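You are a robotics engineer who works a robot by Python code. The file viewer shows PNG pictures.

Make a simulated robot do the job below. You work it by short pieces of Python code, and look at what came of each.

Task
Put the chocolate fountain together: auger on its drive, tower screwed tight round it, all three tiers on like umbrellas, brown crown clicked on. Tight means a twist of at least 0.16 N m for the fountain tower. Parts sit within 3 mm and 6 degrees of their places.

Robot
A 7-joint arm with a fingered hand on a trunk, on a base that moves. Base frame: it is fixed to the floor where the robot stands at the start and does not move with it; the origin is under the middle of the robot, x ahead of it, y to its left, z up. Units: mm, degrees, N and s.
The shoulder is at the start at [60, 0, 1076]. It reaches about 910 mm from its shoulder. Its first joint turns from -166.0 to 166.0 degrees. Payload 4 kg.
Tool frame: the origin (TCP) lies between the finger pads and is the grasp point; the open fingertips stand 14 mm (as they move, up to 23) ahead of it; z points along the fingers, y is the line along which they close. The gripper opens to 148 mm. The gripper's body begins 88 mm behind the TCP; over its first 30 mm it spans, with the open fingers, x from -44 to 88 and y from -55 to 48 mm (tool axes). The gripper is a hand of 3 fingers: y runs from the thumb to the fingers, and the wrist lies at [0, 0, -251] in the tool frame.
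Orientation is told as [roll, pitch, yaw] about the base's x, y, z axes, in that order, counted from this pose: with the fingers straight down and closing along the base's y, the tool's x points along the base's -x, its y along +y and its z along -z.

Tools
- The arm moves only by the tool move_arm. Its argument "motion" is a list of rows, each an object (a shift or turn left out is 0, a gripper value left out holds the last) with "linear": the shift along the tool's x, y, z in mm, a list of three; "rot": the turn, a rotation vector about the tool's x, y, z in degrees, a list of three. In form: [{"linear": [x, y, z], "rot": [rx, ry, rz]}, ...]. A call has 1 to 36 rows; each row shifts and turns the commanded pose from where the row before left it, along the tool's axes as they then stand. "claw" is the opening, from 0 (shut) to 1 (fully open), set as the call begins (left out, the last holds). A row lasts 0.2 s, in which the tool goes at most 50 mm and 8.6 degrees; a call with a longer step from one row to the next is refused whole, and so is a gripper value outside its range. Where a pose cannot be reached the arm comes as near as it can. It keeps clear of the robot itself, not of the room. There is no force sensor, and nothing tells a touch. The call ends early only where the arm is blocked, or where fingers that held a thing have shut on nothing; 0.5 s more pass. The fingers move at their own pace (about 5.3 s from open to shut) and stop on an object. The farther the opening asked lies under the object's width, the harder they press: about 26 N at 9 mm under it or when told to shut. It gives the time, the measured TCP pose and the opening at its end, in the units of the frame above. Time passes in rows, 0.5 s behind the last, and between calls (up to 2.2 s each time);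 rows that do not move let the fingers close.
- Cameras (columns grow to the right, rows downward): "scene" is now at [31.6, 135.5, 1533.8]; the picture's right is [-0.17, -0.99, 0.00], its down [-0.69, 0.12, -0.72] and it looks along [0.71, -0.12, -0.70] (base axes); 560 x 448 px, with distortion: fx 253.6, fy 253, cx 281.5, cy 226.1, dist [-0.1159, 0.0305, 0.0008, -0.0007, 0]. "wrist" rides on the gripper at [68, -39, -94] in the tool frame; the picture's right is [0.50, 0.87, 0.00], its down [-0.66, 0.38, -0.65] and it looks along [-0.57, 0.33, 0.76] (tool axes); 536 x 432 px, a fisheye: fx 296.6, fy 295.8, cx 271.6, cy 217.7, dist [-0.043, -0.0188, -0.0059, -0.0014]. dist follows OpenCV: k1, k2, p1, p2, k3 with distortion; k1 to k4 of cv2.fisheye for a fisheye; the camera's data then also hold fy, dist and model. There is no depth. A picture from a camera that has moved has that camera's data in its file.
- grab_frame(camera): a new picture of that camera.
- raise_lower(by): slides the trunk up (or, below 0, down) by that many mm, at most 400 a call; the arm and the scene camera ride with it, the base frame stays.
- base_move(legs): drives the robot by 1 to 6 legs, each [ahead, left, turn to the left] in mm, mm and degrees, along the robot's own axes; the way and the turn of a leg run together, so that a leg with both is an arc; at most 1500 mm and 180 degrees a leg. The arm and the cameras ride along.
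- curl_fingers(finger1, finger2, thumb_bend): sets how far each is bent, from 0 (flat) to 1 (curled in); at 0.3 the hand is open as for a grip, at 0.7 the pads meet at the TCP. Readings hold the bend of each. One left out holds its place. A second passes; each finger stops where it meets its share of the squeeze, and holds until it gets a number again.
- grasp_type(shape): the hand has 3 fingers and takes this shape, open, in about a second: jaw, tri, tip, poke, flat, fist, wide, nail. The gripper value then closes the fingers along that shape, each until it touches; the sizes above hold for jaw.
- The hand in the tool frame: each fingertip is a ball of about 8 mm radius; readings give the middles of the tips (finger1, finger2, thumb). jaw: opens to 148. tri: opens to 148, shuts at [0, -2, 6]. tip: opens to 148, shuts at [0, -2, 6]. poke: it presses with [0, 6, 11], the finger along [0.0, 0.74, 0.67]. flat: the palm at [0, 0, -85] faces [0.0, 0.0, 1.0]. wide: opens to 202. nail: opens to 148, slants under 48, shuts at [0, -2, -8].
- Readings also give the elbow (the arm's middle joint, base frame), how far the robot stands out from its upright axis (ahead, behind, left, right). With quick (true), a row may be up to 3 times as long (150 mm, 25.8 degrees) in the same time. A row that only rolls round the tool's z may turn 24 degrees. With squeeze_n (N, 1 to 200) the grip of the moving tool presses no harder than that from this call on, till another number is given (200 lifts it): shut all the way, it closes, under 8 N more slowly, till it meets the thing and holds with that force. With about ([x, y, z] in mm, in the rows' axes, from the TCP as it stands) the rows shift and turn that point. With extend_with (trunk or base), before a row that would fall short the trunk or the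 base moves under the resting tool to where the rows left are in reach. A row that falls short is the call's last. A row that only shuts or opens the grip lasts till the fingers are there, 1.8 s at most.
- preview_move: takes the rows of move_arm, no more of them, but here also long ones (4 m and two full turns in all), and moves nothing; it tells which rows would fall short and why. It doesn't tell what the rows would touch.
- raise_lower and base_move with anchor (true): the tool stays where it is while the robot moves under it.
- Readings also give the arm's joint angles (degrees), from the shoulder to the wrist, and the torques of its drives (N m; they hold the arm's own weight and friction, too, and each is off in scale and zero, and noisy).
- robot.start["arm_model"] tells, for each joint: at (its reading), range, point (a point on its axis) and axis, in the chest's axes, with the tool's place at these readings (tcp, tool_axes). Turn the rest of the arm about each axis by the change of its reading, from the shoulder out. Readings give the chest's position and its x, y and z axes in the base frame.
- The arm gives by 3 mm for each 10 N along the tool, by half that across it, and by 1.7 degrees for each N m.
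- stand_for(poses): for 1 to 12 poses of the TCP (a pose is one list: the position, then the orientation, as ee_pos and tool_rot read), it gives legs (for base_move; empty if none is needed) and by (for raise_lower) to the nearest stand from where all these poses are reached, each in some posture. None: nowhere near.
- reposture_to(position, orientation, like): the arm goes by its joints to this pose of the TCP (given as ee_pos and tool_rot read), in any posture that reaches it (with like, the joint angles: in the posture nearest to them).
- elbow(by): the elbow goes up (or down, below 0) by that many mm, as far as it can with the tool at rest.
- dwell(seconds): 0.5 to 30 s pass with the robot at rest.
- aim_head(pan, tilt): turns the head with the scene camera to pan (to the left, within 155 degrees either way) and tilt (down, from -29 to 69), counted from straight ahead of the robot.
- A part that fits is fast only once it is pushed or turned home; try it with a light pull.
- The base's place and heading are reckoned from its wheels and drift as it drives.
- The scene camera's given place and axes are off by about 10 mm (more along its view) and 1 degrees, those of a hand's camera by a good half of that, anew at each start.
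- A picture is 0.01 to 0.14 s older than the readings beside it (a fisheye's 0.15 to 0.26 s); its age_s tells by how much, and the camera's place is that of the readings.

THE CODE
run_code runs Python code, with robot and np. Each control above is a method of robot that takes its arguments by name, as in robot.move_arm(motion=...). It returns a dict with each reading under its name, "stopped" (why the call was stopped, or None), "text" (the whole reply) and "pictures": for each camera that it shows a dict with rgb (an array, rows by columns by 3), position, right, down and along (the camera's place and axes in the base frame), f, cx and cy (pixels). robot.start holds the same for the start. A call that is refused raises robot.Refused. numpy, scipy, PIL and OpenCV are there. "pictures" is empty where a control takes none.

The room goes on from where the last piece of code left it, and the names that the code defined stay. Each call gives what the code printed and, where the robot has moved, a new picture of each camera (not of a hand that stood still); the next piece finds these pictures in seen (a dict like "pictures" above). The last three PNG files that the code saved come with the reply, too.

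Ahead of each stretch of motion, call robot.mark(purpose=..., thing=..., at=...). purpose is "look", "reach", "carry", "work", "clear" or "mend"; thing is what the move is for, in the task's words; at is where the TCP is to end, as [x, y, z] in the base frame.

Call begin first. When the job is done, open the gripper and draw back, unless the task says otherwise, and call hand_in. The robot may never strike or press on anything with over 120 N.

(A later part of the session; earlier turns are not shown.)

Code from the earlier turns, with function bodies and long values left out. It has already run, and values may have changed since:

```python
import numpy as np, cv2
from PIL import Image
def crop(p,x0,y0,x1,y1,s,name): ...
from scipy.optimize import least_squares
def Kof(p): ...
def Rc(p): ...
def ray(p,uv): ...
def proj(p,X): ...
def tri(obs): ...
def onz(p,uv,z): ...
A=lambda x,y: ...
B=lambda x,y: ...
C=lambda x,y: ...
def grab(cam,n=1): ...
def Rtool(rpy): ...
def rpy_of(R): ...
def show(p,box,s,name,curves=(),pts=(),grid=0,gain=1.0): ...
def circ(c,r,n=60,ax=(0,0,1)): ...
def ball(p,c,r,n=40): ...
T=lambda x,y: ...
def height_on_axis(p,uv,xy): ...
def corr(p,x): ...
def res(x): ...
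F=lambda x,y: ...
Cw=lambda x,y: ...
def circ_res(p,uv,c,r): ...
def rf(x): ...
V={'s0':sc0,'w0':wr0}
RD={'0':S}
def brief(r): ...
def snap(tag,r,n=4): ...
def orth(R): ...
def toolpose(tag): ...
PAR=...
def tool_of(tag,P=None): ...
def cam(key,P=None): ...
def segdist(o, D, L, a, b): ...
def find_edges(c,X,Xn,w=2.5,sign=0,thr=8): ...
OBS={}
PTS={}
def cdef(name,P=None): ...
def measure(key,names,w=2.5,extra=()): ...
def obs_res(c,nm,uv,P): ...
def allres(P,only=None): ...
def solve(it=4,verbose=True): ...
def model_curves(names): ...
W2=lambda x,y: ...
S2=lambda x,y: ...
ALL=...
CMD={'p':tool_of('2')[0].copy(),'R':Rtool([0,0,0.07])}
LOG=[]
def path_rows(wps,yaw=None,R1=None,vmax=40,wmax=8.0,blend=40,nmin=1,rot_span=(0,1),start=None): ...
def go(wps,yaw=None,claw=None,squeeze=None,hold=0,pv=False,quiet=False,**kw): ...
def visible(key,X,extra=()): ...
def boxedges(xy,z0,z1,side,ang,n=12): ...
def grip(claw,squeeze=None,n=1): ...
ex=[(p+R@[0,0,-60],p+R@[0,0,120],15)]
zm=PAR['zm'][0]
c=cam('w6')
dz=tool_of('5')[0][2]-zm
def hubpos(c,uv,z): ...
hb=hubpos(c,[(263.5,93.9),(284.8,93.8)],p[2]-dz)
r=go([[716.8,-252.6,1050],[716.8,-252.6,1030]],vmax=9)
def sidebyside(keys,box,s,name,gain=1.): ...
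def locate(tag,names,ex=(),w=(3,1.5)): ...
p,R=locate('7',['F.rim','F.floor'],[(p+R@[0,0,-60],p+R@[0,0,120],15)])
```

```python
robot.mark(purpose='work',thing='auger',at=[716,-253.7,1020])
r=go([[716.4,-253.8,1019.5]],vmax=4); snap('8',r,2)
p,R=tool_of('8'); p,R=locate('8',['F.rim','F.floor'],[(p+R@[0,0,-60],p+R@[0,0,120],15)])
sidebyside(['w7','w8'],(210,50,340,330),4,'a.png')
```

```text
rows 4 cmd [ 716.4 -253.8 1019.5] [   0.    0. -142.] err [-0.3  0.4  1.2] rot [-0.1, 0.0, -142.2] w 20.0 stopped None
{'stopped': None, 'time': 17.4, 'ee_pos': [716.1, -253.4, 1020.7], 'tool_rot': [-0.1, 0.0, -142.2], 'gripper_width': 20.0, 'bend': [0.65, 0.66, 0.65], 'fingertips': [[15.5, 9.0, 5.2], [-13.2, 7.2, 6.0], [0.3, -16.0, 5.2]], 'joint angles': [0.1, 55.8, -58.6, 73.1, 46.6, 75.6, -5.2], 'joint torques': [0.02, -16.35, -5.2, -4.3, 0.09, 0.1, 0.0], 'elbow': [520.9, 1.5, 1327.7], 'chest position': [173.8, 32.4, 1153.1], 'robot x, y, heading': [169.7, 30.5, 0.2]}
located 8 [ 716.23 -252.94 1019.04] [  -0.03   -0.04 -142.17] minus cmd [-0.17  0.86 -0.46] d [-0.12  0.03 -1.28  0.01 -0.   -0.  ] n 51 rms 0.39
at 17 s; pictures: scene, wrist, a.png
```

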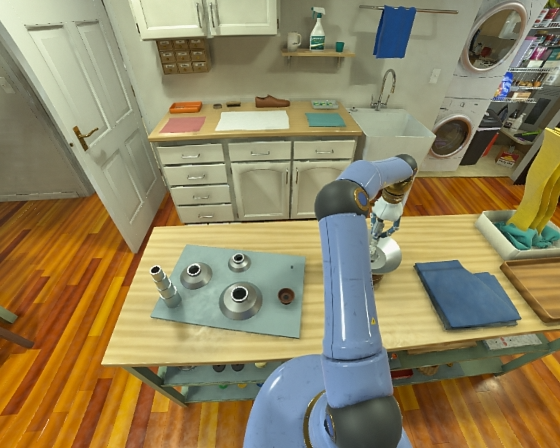

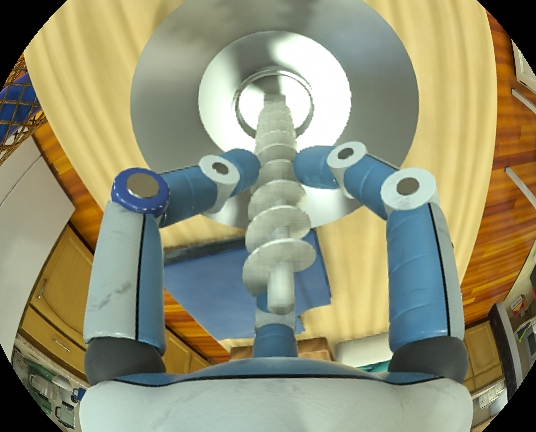

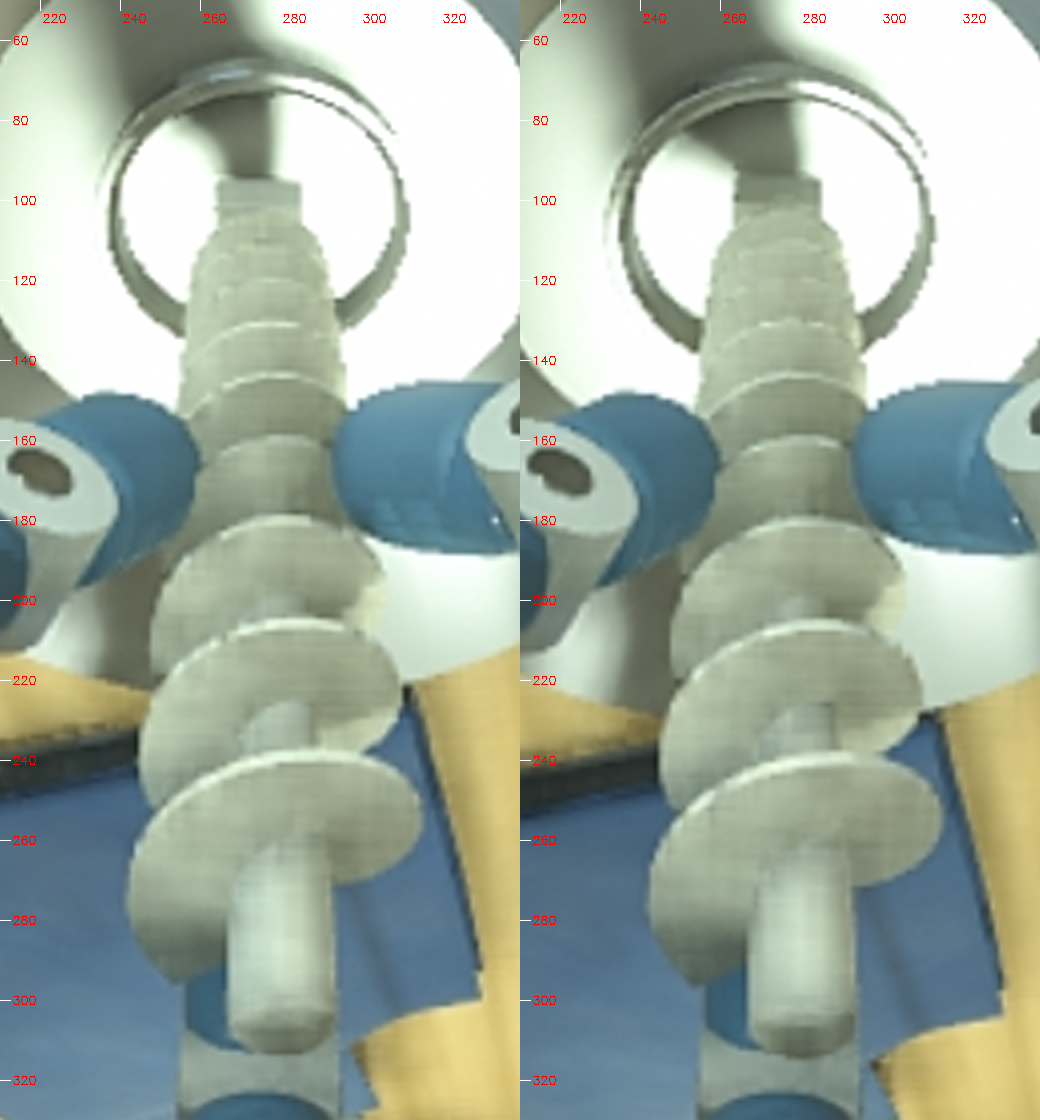

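```python
r=go([[716.3,-254.2,1016.5]],vmax=2); snap('9',r,2)
p,R=tool_of('9'); p,R=locate('9',['F.rim','F.floor'],[(p+R@[0,0,-60],p+R@[0,0,120],15)])
sidebyside(['w8','w9'],(210,50,340,330),4,'a.png')
```

```text
rows 2 cmd [ 716.3 -254.2 1016.5] [   0.    0. -142.] err [-0.4 -1.3  3. ] rot [0.0, 0.0, -142.2] w 20.4 stopped None
{'stopped': None, 'time': 18.0, 'ee_pos': [715.9, -255.5, 1019.5], 'tool_rot': [0.0, 0.0, -142.2], 'gripper_width': 20.4, 'bend': [0.65, 0.67, 0.65], 'fingertips': [[15.6, 9.0, 5.1], [-12.7, 7.7, 5.6], [0.3, -16.0, 5.2]], 'joint angles': [0.2, 55.8, -58.5, 73.2, 46.7, 75.4, -5.4], 'joint torques': [0.01, -13.61, -3.89, -3.22, 0.23, 0.03, -0.02], 'elbow': [520.9, 1.5, 1327.7], 'chest position': [171.8, 32.5, 1154.2], 'robot x, y, heading': [169.7, 30.5, 0.2]}
located 9 [ 715.93 -253.48 1018.23] [   0.03   -0.07 -142.21] minus cmd [-0.37  0.72  1.73] d [ 0.24  0.79 -1.55  0.01 -0.    0.  ] n 51 rms 0.49
at 18 s; pictures: scene, wrist, a.png
```

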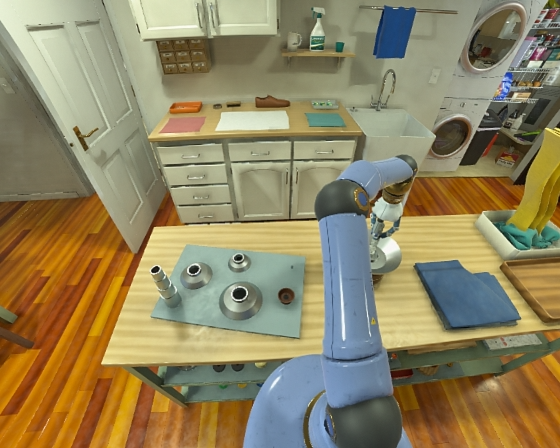

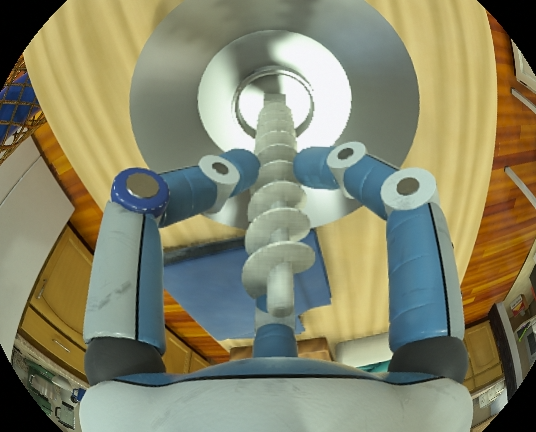

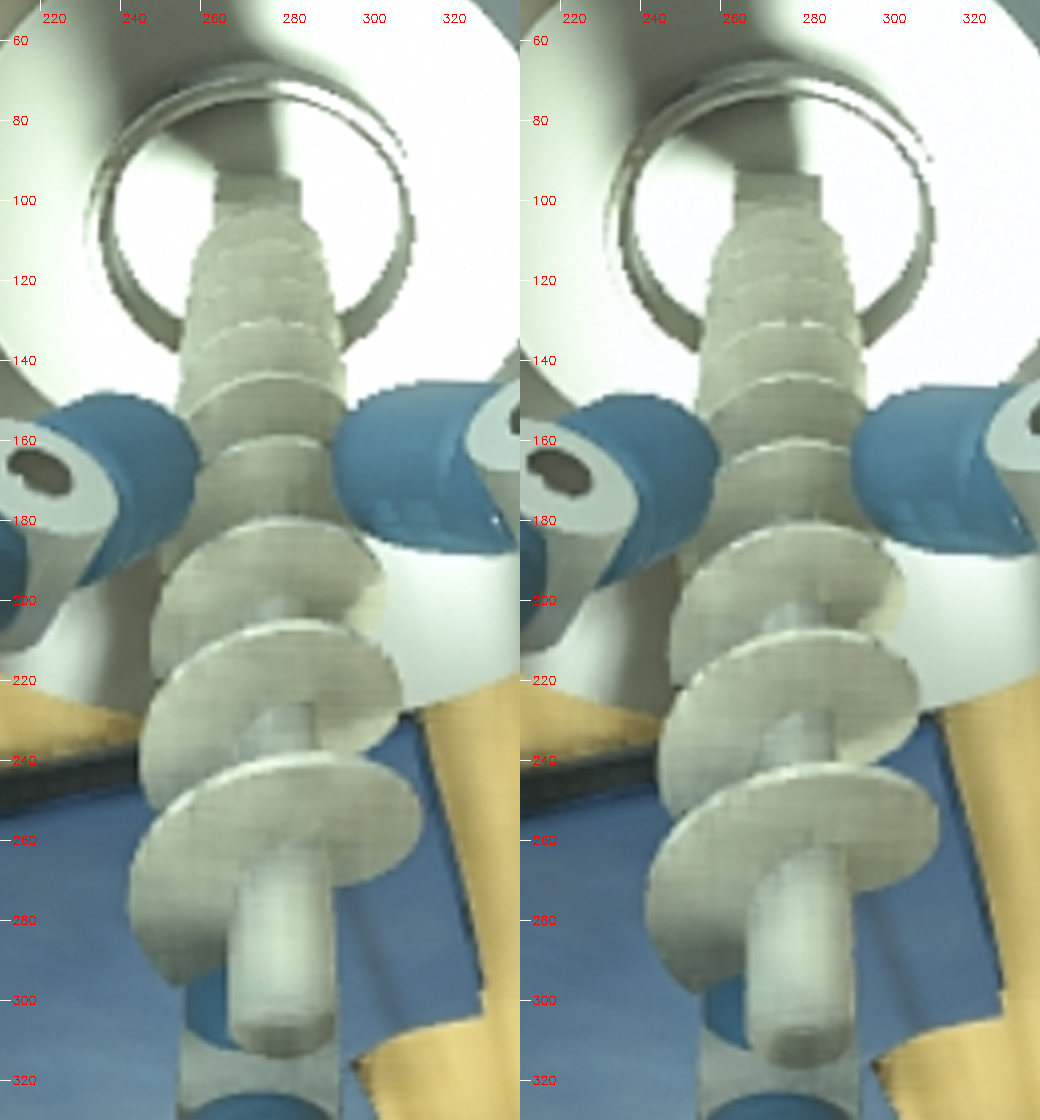

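```python
def go(wps,yaw=None,claw=None,squeeze=None,hold=0,pv=False,quiet=False,pre=(),**kw):
    p0=CMD['p'].copy(); rows0=[]
    for d in pre: rows0.append({'linear':[round(float(v),4) for v in CMD['R'].T@np.array(d,float)]}); p0=p0+d
    rows,p,R=path_rows(wps,yaw,start=(p0,CMD['R']),**kw); rows=rows0+rows+[{'linear':[0,0,0]}]*hold
    t=robot.preview_move(motion=rows)['text']
    if pv: print(len(rows),t); return
    if 'every row is in reach' not in t: raise RuntimeError(t)
    args={'motion':rows}
    if claw is not None: args['claw']=float(claw)
    if squeeze is not None: args['squeeze_n']=squeeze
    r=robot.move_arm(**args); CMD['p'],CMD['R']=p,R
    if yaw is not None: CMD['yaw']=yaw
    r['cmd']=(p.copy(),R.copy()); LOG.append({k:v for k,v in r.items() if k!='pictures'})
    print('rows',len(rows),'cmd',p.round(1),rpy_of(R).round(1),'err',(np.array(r['ee_pos'])-p).round(1),'rot',r['tool_rot'],'w',r['gripper_width'],'stopped',r['stopped'])
    if not quiet: brief(r)
    return r
robot.mark(purpose='clear',thing='auger',at=[716,-254,1125])
r=go([[716.3,-254.2,1125]],claw=0.55,pre=[(0,0,1),(0,0,1),(0,0,.5)],vmax=30); snap('10',r)
p,R=tool_of('10'); AUGX=[(np.r_[PAR['F'],900],np.r_[PAR['F'],1080],17)]; p,R=locate('10',['F.rim','F.floor'],AUGX)
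show(cam('w10'),(220,35,330,185),7,'a.png',[circ(np.r_[PAR['F'],1078],3.6)],grid=10)
Tw=PAR['tower']
show(cam('s6'),(140,255,190,315),17,'b.png',[circ(np.r_[Tw,zm+z],rr) for z,rr in[(0,27),(58,27),(104,22.5),(148,18.5),(186,15)]],grid=10)
```

```text
rows 9 cmd [ 716.3 -254.2 1125. ] [   0.    0. -142.] err [ 0.3 -0.8  0.8] rot [-0.1, 0.0, -142.2] w 80.6 stopped None
{'stopped': None, 'time': 21.4, 'ee_pos': [716.6, -255.0, 1125.8], 'tool_rot': [-0.1, 0.0, -142.2], 'gripper_width': 80.6, 'bend': [0.49, 0.48, 0.48], 'fingertips': [[41.9, 23.4, 5.5], [-41.8, 24.6, 5.5], [0.9, -48.9, 5.9]], 'joint angles': [2.3, 50.3, -61.5, 61.9, 42.5, 88.8, -0.9], 'joint torques': [0.41, -15.9, -5.06, -5.16, 0.03, 0.09, 0.02], 'elbow': [499.8, -9.1, 1357.0], 'chest position': [172.3, 32.4, 1154.5], 'robot x, y, heading': [169.7, 30.5, 0.2]}
located 10 [ 715.83 -254.64 1120.11] [   0.     -0.04 -142.18] minus cmd [-0.47 -0.44 -4.89] d [-0.76 -0.14 -5.59  0.    0.01  0.  ] n 61 rms 0.93
at 21 s; pictures: scene, wrist, a.png, b.png
```

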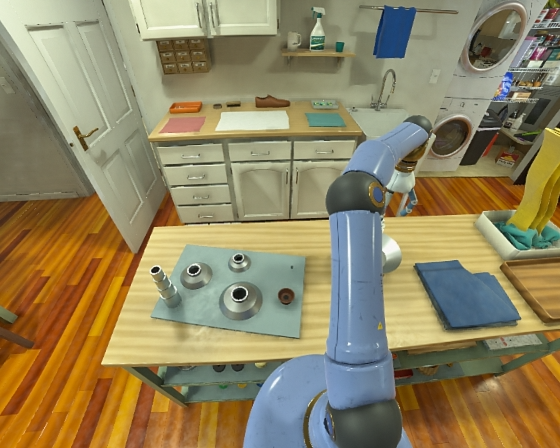

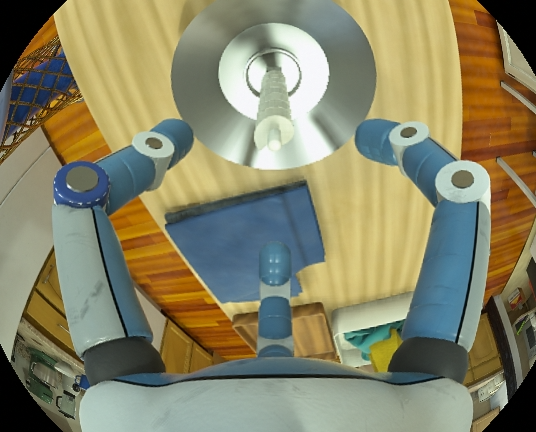

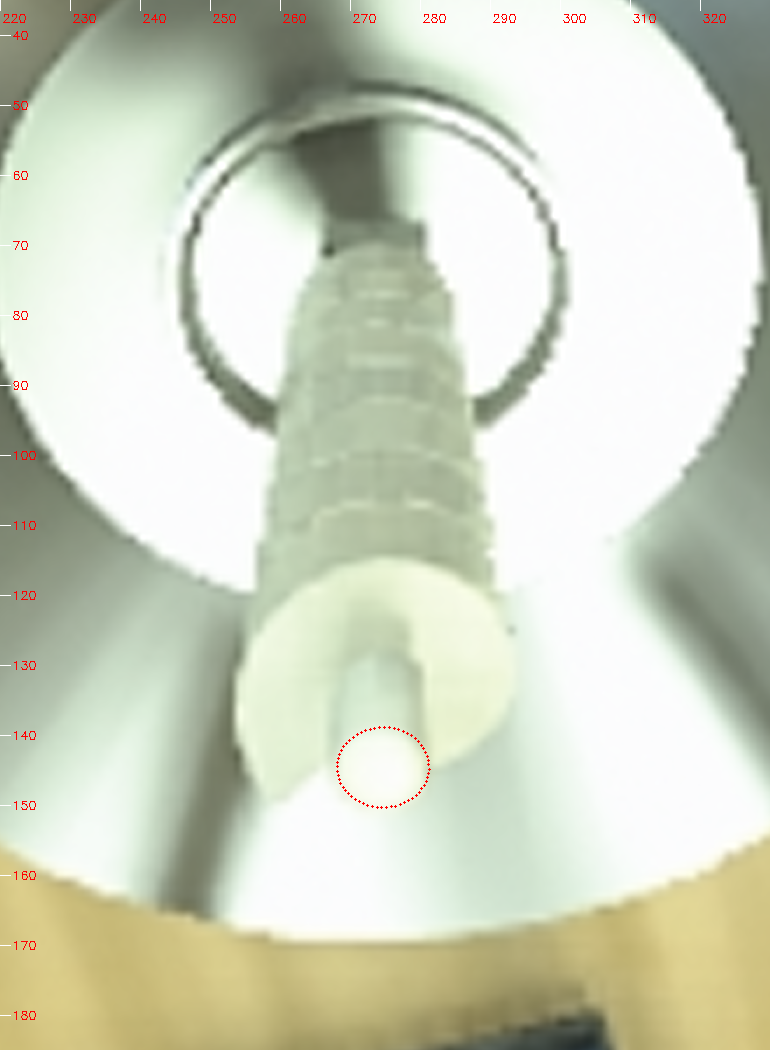

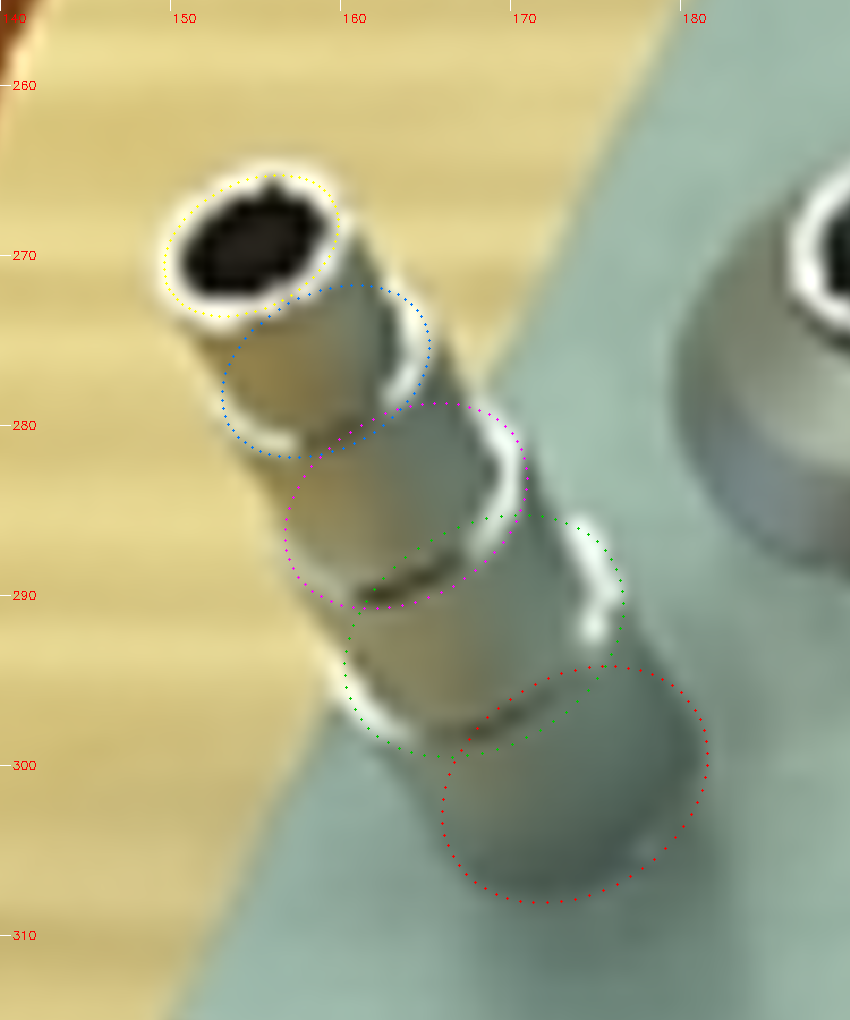

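```python
def locate(tag,names,ex=(),w=(3,1.5)):
    k='w'+tag; PAR['d.'+k]=np.zeros(6)
    for ww in w:
        measure(k,names,ww,ex)
        def f(x):
            P=dict(PAR); P['d.'+k]=x; c=cam(k,P); out=[x/[.8,.8,.8,.05,.05,.05]]
            for nm in names:
                if (k,nm) in OBS:
                    r_=obs_res(c,nm,OBS[k,nm],P); m=np.median(r_); out+=[(r_-m)/.4,[m/.3]]
            return np.concatenate(out)
        s=least_squares(f,PAR['d.'+k],loss='soft_l1',f_scale=1.5); PAR['d.'+k]=s.x
    p,R=tool_of(tag); print('located',tag,p.round(2),rpy_of(R).round(2),'minus cmd',(p-RD[tag]['cmd'][0]).round(2),'d',s.x.round(2),'n',len(s.fun),'rms',np.std(s.fun).round(2)); return p,R
robot.mark(purpose='reach',thing='fountain tower',at=[690.8,453.2,1062])
r=go([[700,250,1125],[690.8,453.2,1062]],yaw=10,blend=150,vmax=45); snap('11',r)
show(cam('w11'),(200,20,350,190),6,'a.png',[circ(np.r_[Tw,zm+z],rr) for z,rr in[(0,27),(60,27),(104,22.5),(148,18.5),(186,15)]],grid=10)
show(cam('w11'),(0,0,536,360),2.4,'b.png',model_curves(ALL),grid=50)
```

```text
rows 22 cmd [ 690.8  453.2 1062. ] [ 0.  0. 10.] err [-1.  -0.4  0.8] rot [0.1, 0.3, 9.9] w 80.6 stopped None
{'stopped': None, 'time': 26.3, 'ee_pos': [689.8, 452.8, 1062.8], 'tool_rot': [0.1, 0.3, 9.9], 'gripper_width': 80.6, 'bend': [0.49, 0.48, 0.48], 'fingertips': [[41.9, 23.4, 5.5], [-41.8, 24.6, 5.5], [0.9, -48.9, 5.9]], 'joint angles': [-52.5, 56.8, -28.0, 42.8, 23.4, 84.4, -66.2], 'joint torques': [0.38, -18.83, -2.2, -6.3, 0.08, 0.07, -0.01], 'elbow': [425.9, 261.0, 1309.8], 'chest position': [172.6, 31.5, 1154.8], 'robot x, y, heading': [169.7, 30.5, 0.2]}
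at 26 s; pictures: scene, wrist, a.png, b.png
```

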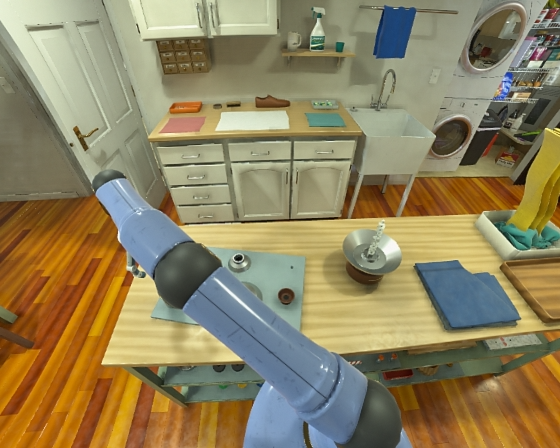

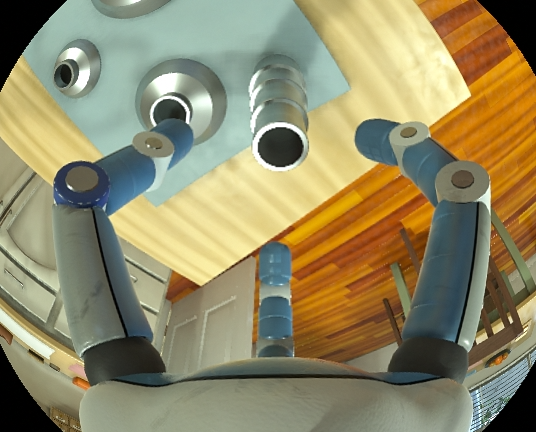

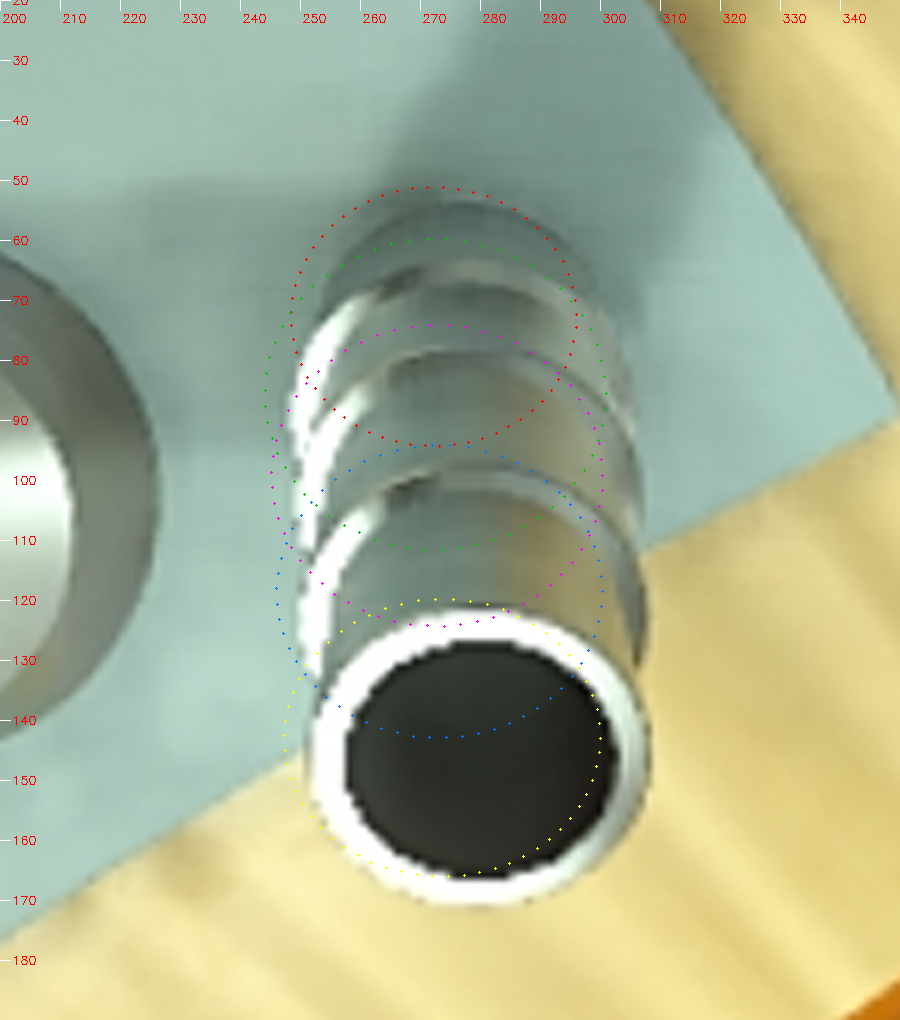

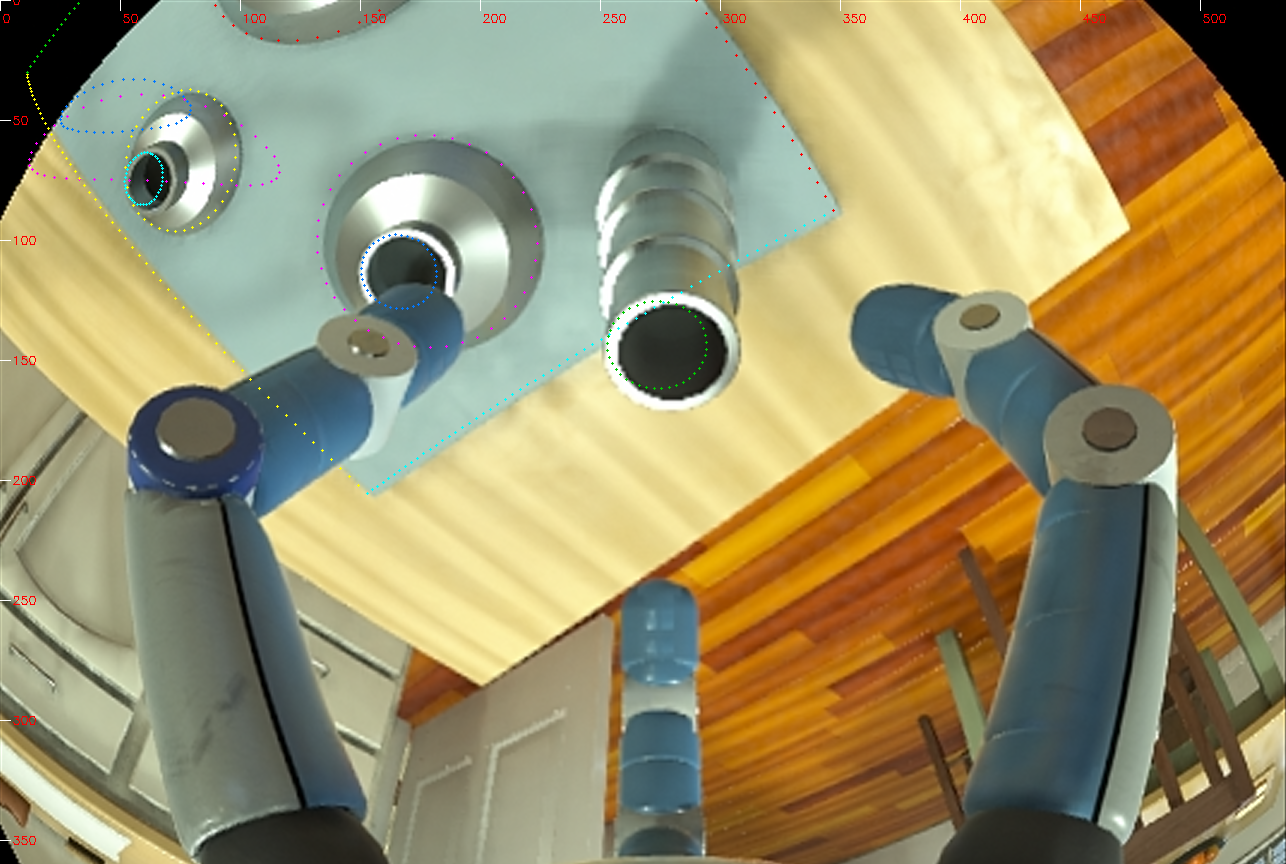

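```python
G=lambda x,y:(200+x/6,20+y/6)
OBS['w11','tower.in']=np.array([G(344,760),G(480,640),G(618,760),G(480,879),G(385,673),G(578,845)])
TWX=[(np.r_[690,457,830],np.r_[690,457,1000],30)]
measure('w11',['mid.rim','small.rim','big.rim','mat0','mat1','mat2'],4.5,TWX)
solve(3,False)
for w in (2.5,1.5):
    measure('w11',['mid.rim','mid.in','small.rim','small.in','big.rim','mat0','mat1','mat2'],w,TWX); measure('w11',['tower.in'],w)
    measure('s6',[n for n in ALL if n[0]!='F'],w)
    solve(3,w<2)
zm=PAR['zm'][0]; Tw=PAR['tower']
prof=[(0,27),(62,27),(106,22.5),(148,18.5),(PAR['tower.in'][0],16)]
show(cam('w11'),(230,40,330,180),7.5,'a.png',[circ(np.r_[Tw,zm+z],rr) for z,rr in prof],grid=10)
show(cam('s0'),(135,200,185,260),17,'b.png',[circ(np.r_[Tw,zm+z],rr) for z,rr in prof],grid=10)
show(cam('s11'),(345,210,405,275),15,'c.png',pts=[np.r_[PAR['F'],1078],np.r_[PAR['F'],900]],grid=10)
```

```text
rms 0.5 2984
rms 0.5 3404
rms 0.49 3398
F [ 716.2 -253.9] +- [0.37 0.41]
F.floor [73.58 60.91] +- [0.54 0.17]
F.pin [89.49] +- [0.77]
F.rim [107.65 105.57] +- [0.53 0.24]
aug [765.02  24.56] +- [0.45 0.47]
aug.top [178.8] +- [0.58]
big [659.98 225.26] +- [0.54 0.47]
big.in [45.25 23.02] +- [0.36 0.33]
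big.rim [ 1.79 75.63] +- [0.37 0.28]
crown [635.78  70.92] +- [0.38 0.38]
crown.top [29.65 27.1 ] +- [0.39 0.21]
d.s0 [-0.41 -0.37  0.27 -0.05  0.01  0.01] +- 
d.s1 [-0.04 -0.42  0.52 -0.03  0.01 -0.02] +- 
d.s2 [ 0.13  0.25 -0.4   0.03 -0.01  0.  ] +- 
d.s3 [ 0.29  0.19 -0.35  0.03 -0.    0.01] +- 
d.s6 [ 0.04  0.27  0.03  0.02 -0.   -0.  ] +- 
d.w0 [-0.12  0.5  -0.13  0.    0.    0.01] +- 
d.w1 [ 0.28 -0.05  0.72  0.   -0.01 -0.02] +- 
d.w10 [-0.41  0.14 -1.38  0.01  0.01  0.  ] +- 
d.w11 [-0.08 -1.03  0.26 -0.06  0.02 -0.03] +- 
d.w2 [-0.51 -0.45  0.7   0.05  0.   -0.04] +- 
d.w3 [ 0.41  0.4   0.33 -0.02 -0.01  0.04] +- 
d.w4 [ 0.15  0.87 -0.55  0.    0.    0.03] +- 
d.w6 [ 0.12  0.27  0.66  0.   -0.    0.  ] +- 
d.w7 [-0.16 -1.25 -0.49 -0.01  0.    0.  ] +- 
d.w8 [-0.01 -0.04  0.05  0.   -0.   -0.  ] +- 
d.w9 [ 0.34  0.68 -0.2   0.01 -0.    0.  ] +- 
mat [812.19 -40.52 958.74 437.32 644.5  534.07 498.04  55.84] +- [0.5  0.49 1.02 0.92 0.89 0.94 0.48 0.47]
mid [789.68 384.81] +- [0.76 0.67]
mid.in [39.45 19.75] +- [0.4  0.28]
mid.rim [ 1.37 60.39] +- [0.4 0.3]
small [822.31 220.7 ] +- [0.61 0.52]
small.in [34.   16.12] +- [0.34 0.29]
small.rim [ 0.6  45.25] +- [0.35 0.24]
st0 [-1.29  1.1   0.14] +- [0.74 0.89 0.05]
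tower [689.91 456.15] +- [0.83 0.76]
tower.in [187.9   12.96] +- [0.93 0.19]
xs [ 4.48 -3.14 -4.08 -0.38  0.45  0.17] +- [1.41 1.45 1.1  0.09 0.09 0.07]
xw [-1.24  8.61 -6.79 -0.47 -0.3   0.23] +- [0.34 0.37 0.61 0.04 0.07 0.07]
zm [828.32] +- [0.91]
at 26 s; pictures: a.png, b.png, c.png
```

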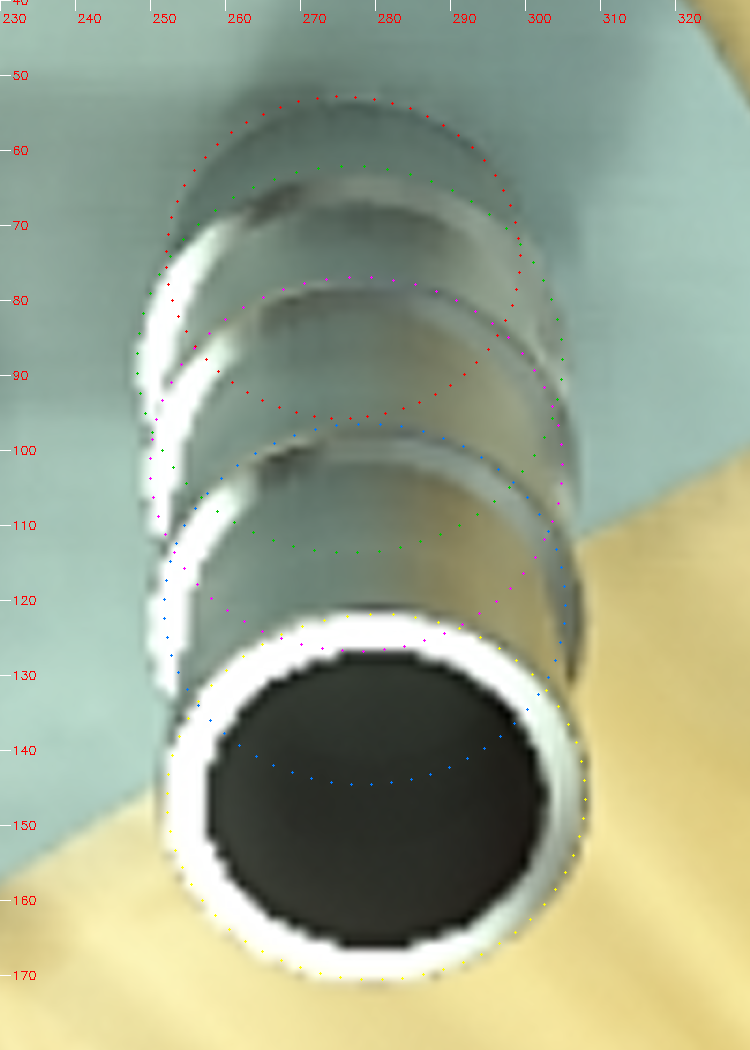

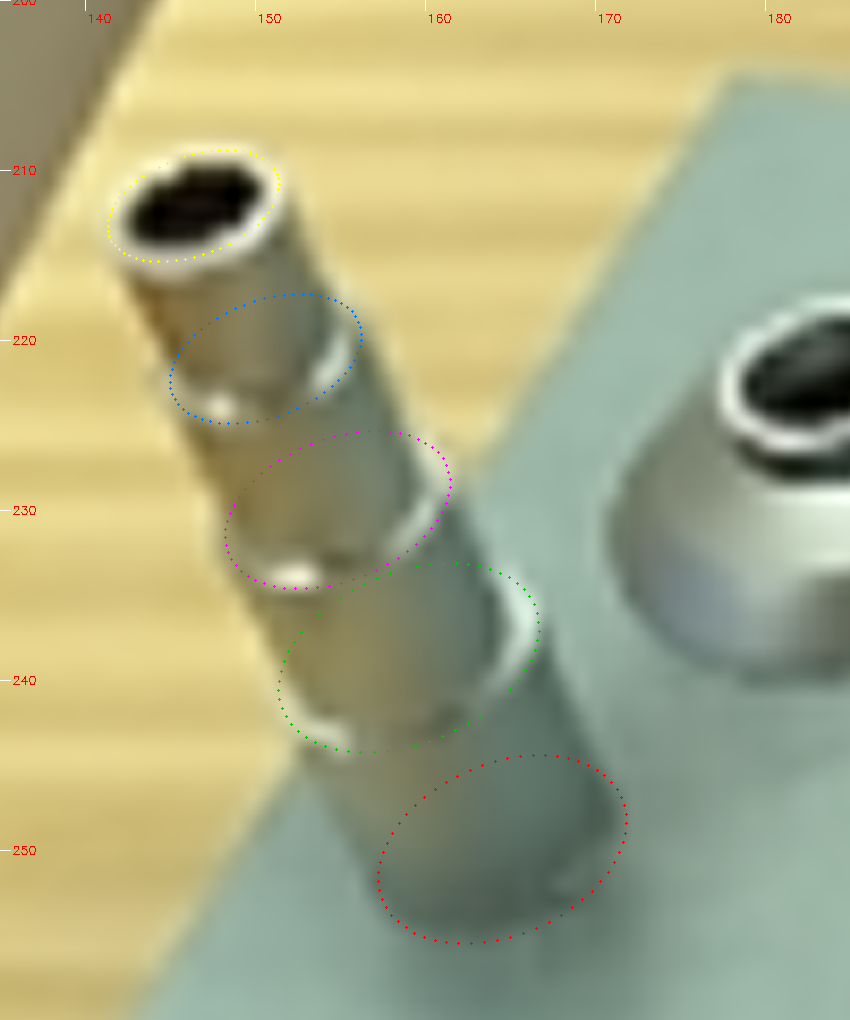

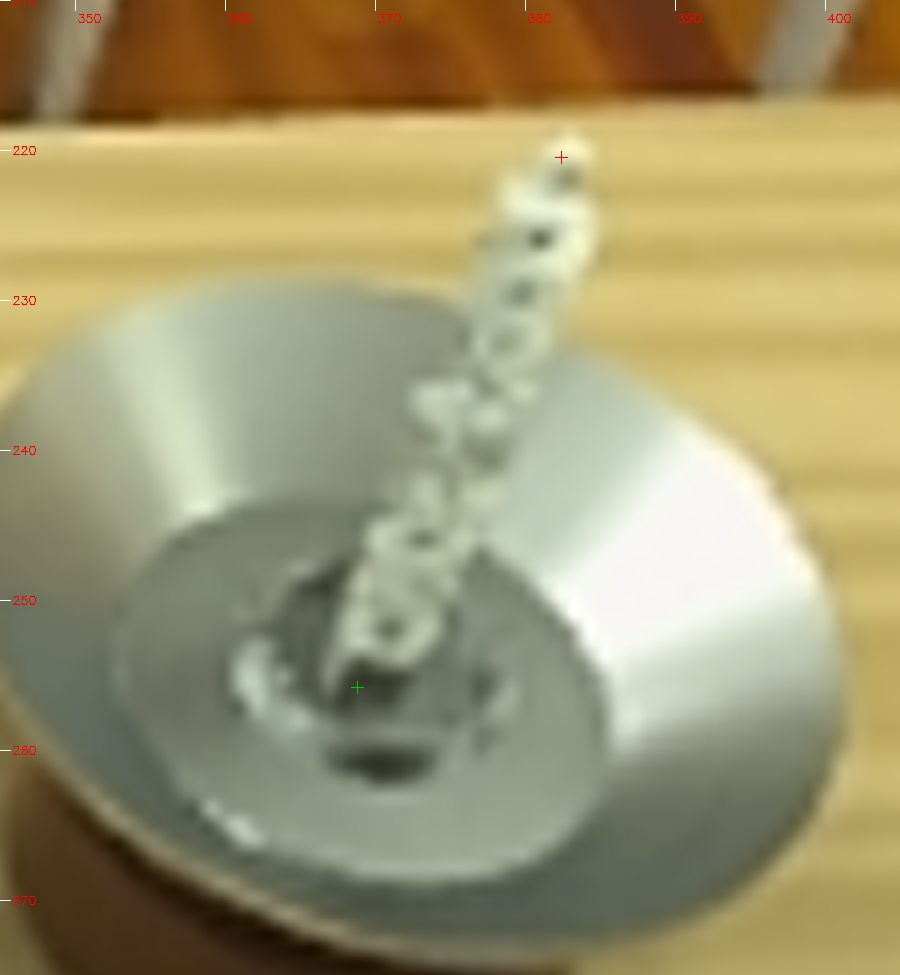

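```python
print(tool_of('11')[0]-CMD['p'])
robot.mark(purpose='reach',thing='fountain tower',at=[690,456.2,951])
r=go([[690.6,456.8,1035],[690.6,456.8,950.5]],vmax=25); snap('12',r,2)
c=cam('w12'); p,R=tool_of('12'); print(p)
prof=[(0,26.5),(62,26.5),(106,23),(150,19.5),(188,16),(188,13)]
show(c,(170,50,380,365),3.4,'a.png',[circ(np.r_[Tw,zm+z],rr) for z,rr in prof],[p+R@[0,0,6],p+R@[0,0,-65]],grid=20)
```

```text
[-0.83136883 -1.26958011  0.91548407]
rows 7 cmd [690.6 456.8 950.5] [ 0.  0. 10.] err [-0.3  0.1  0.4] rot [0.2, 0.3, 9.9] w 80.6 stopped None
{'stopped': None, 'time': 28.2, 'ee_pos': [690.3, 456.9, 950.9], 'tool_rot': [0.2, 0.3, 9.9], 'gripper_width': 80.6, 'bend': [0.49, 0.48, 0.48], 'fingertips': [[41.9, 23.4, 5.5], [-41.8, 24.6, 5.5], [0.9, -48.9, 5.9]], 'joint angles': [-54.3, 62.8, -27.9, 51.8, 26.4, 70.5, -68.6], 'joint torques': [0.02, -19.98, -3.14, -5.76, 0.0, 0.03, 0.02], 'elbow': [430.6, 278.1, 1276.7], 'chest position': [172.7, 31.6, 1154.3], 'robot x, y, heading': [169.7, 30.5, 0.2]}
[690.4390956  457.25766176 950.96965639]
at 28 s; pictures: scene, wrist, a.png
```

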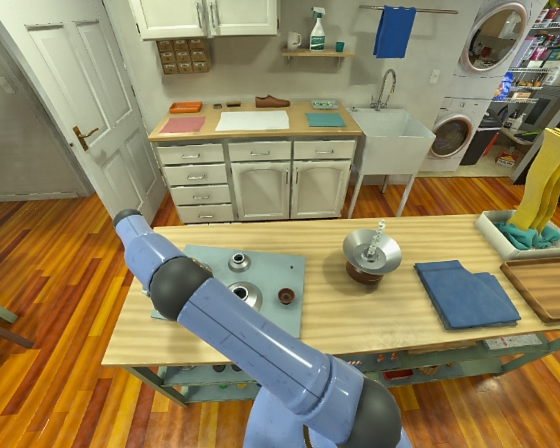

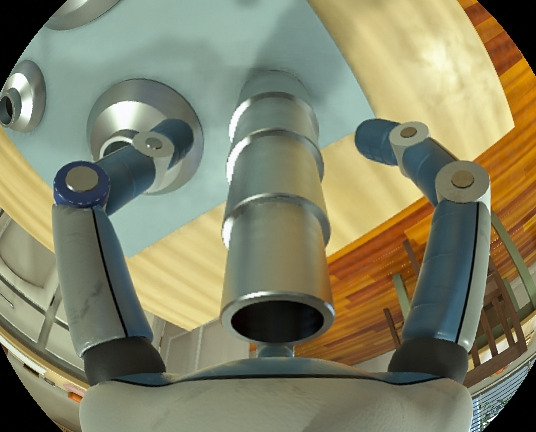

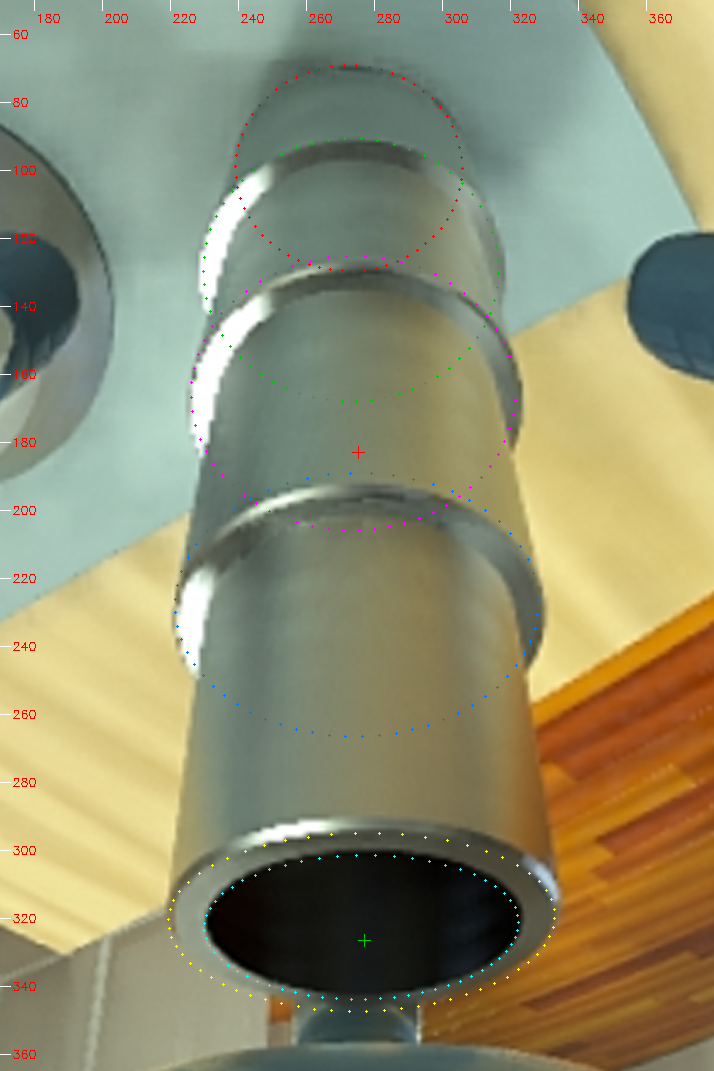

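```python
measure('w12',['mid.rim','small.rim','big.rim','mat1','mat2'],2.5,TWX); measure('w12',['tower.in'],2.5)
r=grip(0,20); snap('13',r,2)
solve(2,False); zm=PAR['zm'][0]; Tw=PAR['tower']; print(Tw,PAR['tower.in'],zm,PAR['F'],PAR['xw'])
sidebyside(['w12','w13'],(190,50,360,365),3.4,'a.png')
go([[690.6,456.8,1050],[660,150,1215],[716.5,-254.2,1228]],pv=True,blend=[60,200])
go([[690.6,456.8,1030],[650,150,1215],[716.5,-254.2,1220]],pv=True,blend=[60,200])
```

```text
{'stopped': None, 'time': 30.8, 'ee_pos': [690.2, 456.7, 950.6], 'tool_rot': [0.2, 0.2, 9.9], 'gripper_width': 37.3, 'bend': [0.61, 0.62, 0.6], 'fingertips': [[22.2, 13.2, 5.0], [-19.8, 12.3, 5.1], [0.1, -24.7, 4.8]], 'joint angles': [-54.4, 62.7, -27.9, 52.1, 26.4, 70.2, -68.7], 'joint torques': [-0.09, -20.22, -3.19, -5.83, -0.12, 0.12, 0.0], 'elbow': [432.7, 278.5, 1284.5], 'chest position': [172.7, 31.7, 1154.3], 'robot x, y, heading': [169.7, 30.5, 0.2]}
rms 0.5 3482
[689.71805434 455.88563486] [186.9704407   12.96269723] 828.9436306943928 [ 716.19122975 -253.7691972 ] [-1.47528507  8.66483827 -6.82232197 -0.46237684 -0.25034565  0.22363703]
23 every row is in reach
fingertips at the last pose, as now bent (base frame): [[692.0, -245.0, 1224.0], [734.0, -239.0, 1224.0], [720.0, -279.0, 1224.0]]
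23 every row is in reach
fingertips at the last pose, as now bent (base frame): [[692.0, -246.0, 1216.0], [733.0, -239.0, 1216.0], [720.0, -279.0, 1216.0]]
at 31 s; pictures: scene, wrist, a.png
```

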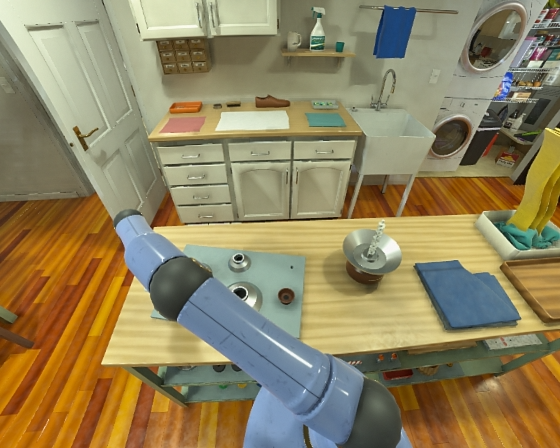

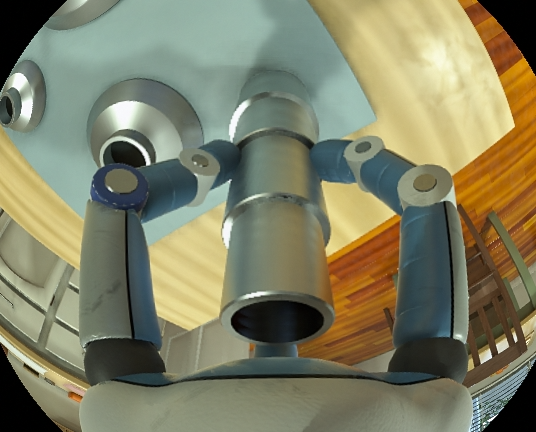

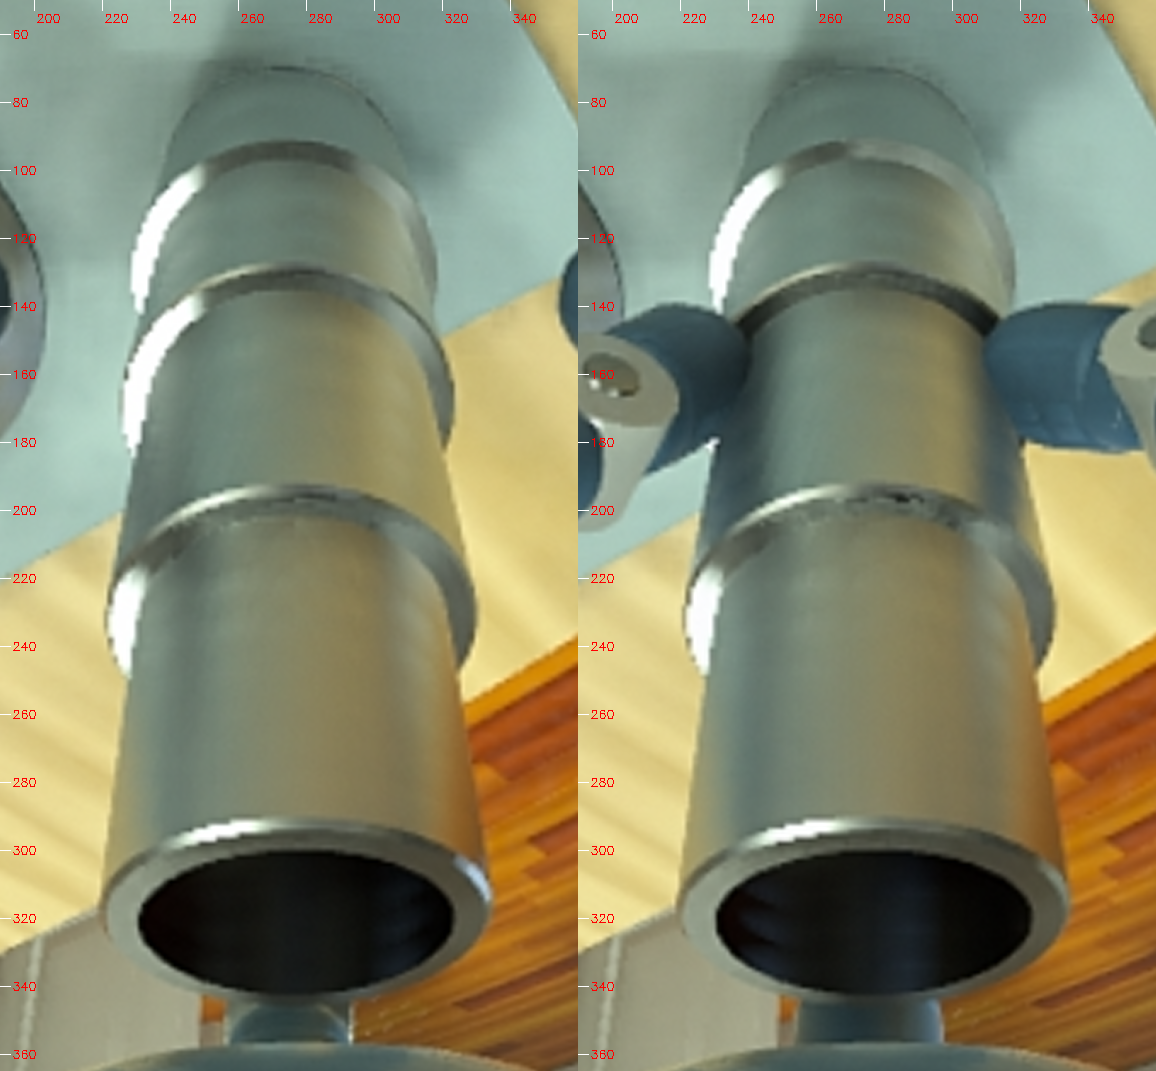

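```python
robot.mark(purpose='carry',thing='fountain tower',at=[716.2,-253.8,1030])
r=go([[690.6,456.8,1040],[660,100,1218],[716.8,-253.6,1218]],blend=[45,200]); snap('14',r); print(r['text'])
p,R=tool_of('14'); TX=lambda p,R:[(p+R@[0,0,-65],p+R@[0,0,110],29)]
p,R=locate('14',['F.rim','F.floor'],TX(p,R))
sidebyside(['w13','w14'],(190,10,360,365),3.2,'a.png')
show(cam('s14'),(345,135,435,275),7.5,'b.png',[circ(p+R@[0,0,121.8],26.5)],pts=[np.r_[PAR['F'],1080]],grid=10)
```

```text
rows 23 cmd [ 716.8 -253.6 1218. ] [ 0.  0. 10.] err [-0.7  1.7  1.9] rot [0.2, 0.1, 10.0] w 36.4 stopped None
{'stopped': None, 'time': 35.9, 'ee_pos': [716.1, -251.9, 1219.9], 'tool_rot': [0.2, 0.1, 10.0], 'gripper_width': 36.4, 'bend': [0.61, 0.62, 0.6], 'fingertips': [[21.4, 13.6, 5.3], [-20.8, 11.9, 6.3], [0.1, -24.7, 4.8]], 'joint angles': [16.3, 44.6, -40.2, 40.1, 27.5, 101.8, -141.3], 'joint torques': [-0.14, -18.24, -3.28, -6.22, -0.13, -0.03, -0.01], 'elbow': [471.0, -62.1, 1377.6], 'chest position': [172.7, 32.7, 1153.4], 'robot x, y, heading': [169.7, 30.5, 0.2]}
time: 35.9
ee_pos: [716.1, -251.9, 1219.9]
tool_rot: [0.2, 0.1, 10.0]
gripper_width: 36.4
shape: jaw
bend: [0.61, 0.62, 0.6]
fingertips: [[21.4, 13.6, 5.3], [-20.8, 11.9, 6.3], [0.1, -24.7, 4.8]]
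joint angles: [16.3, 44.6, -40.2, 40.1, 27.5, 101.8, -141.3]
joint torques: [-0.14, -18.24, -3.28, -6.22, -0.13, -0.03, -0.01]
elbow: [471.0, -62.1, 1377.6]
joints allow a turn about the tool's z of: [320.0, -30.0]
trunk travel left (down, up): [-589.0, 1.0]
robot x, y, heading: [169.7, 30.5, 0.2]
stands out: [598.0, 325.0, 325.0, 359.0]
chest position: [172.7, 32.7, 1153.4]
chest axes: [[1.0, 0.0014, -0.0002], [-0.0014, 1.0, -0.0001], [0.0002, 0.0001, 1.0]]
head pan, tilt: [-9.6, 44.1]
located 14 [ 716.08 -252.94 1219.81] [ 0.21  0.08 10.02] minus cmd [-0.72  0.66  1.81] d [-0.5  -0.42  0.   -0.01  0.01 -0.  ] n 61 rms 0.46
at 36 s; pictures: scene, wrist, a.png, b.png
```

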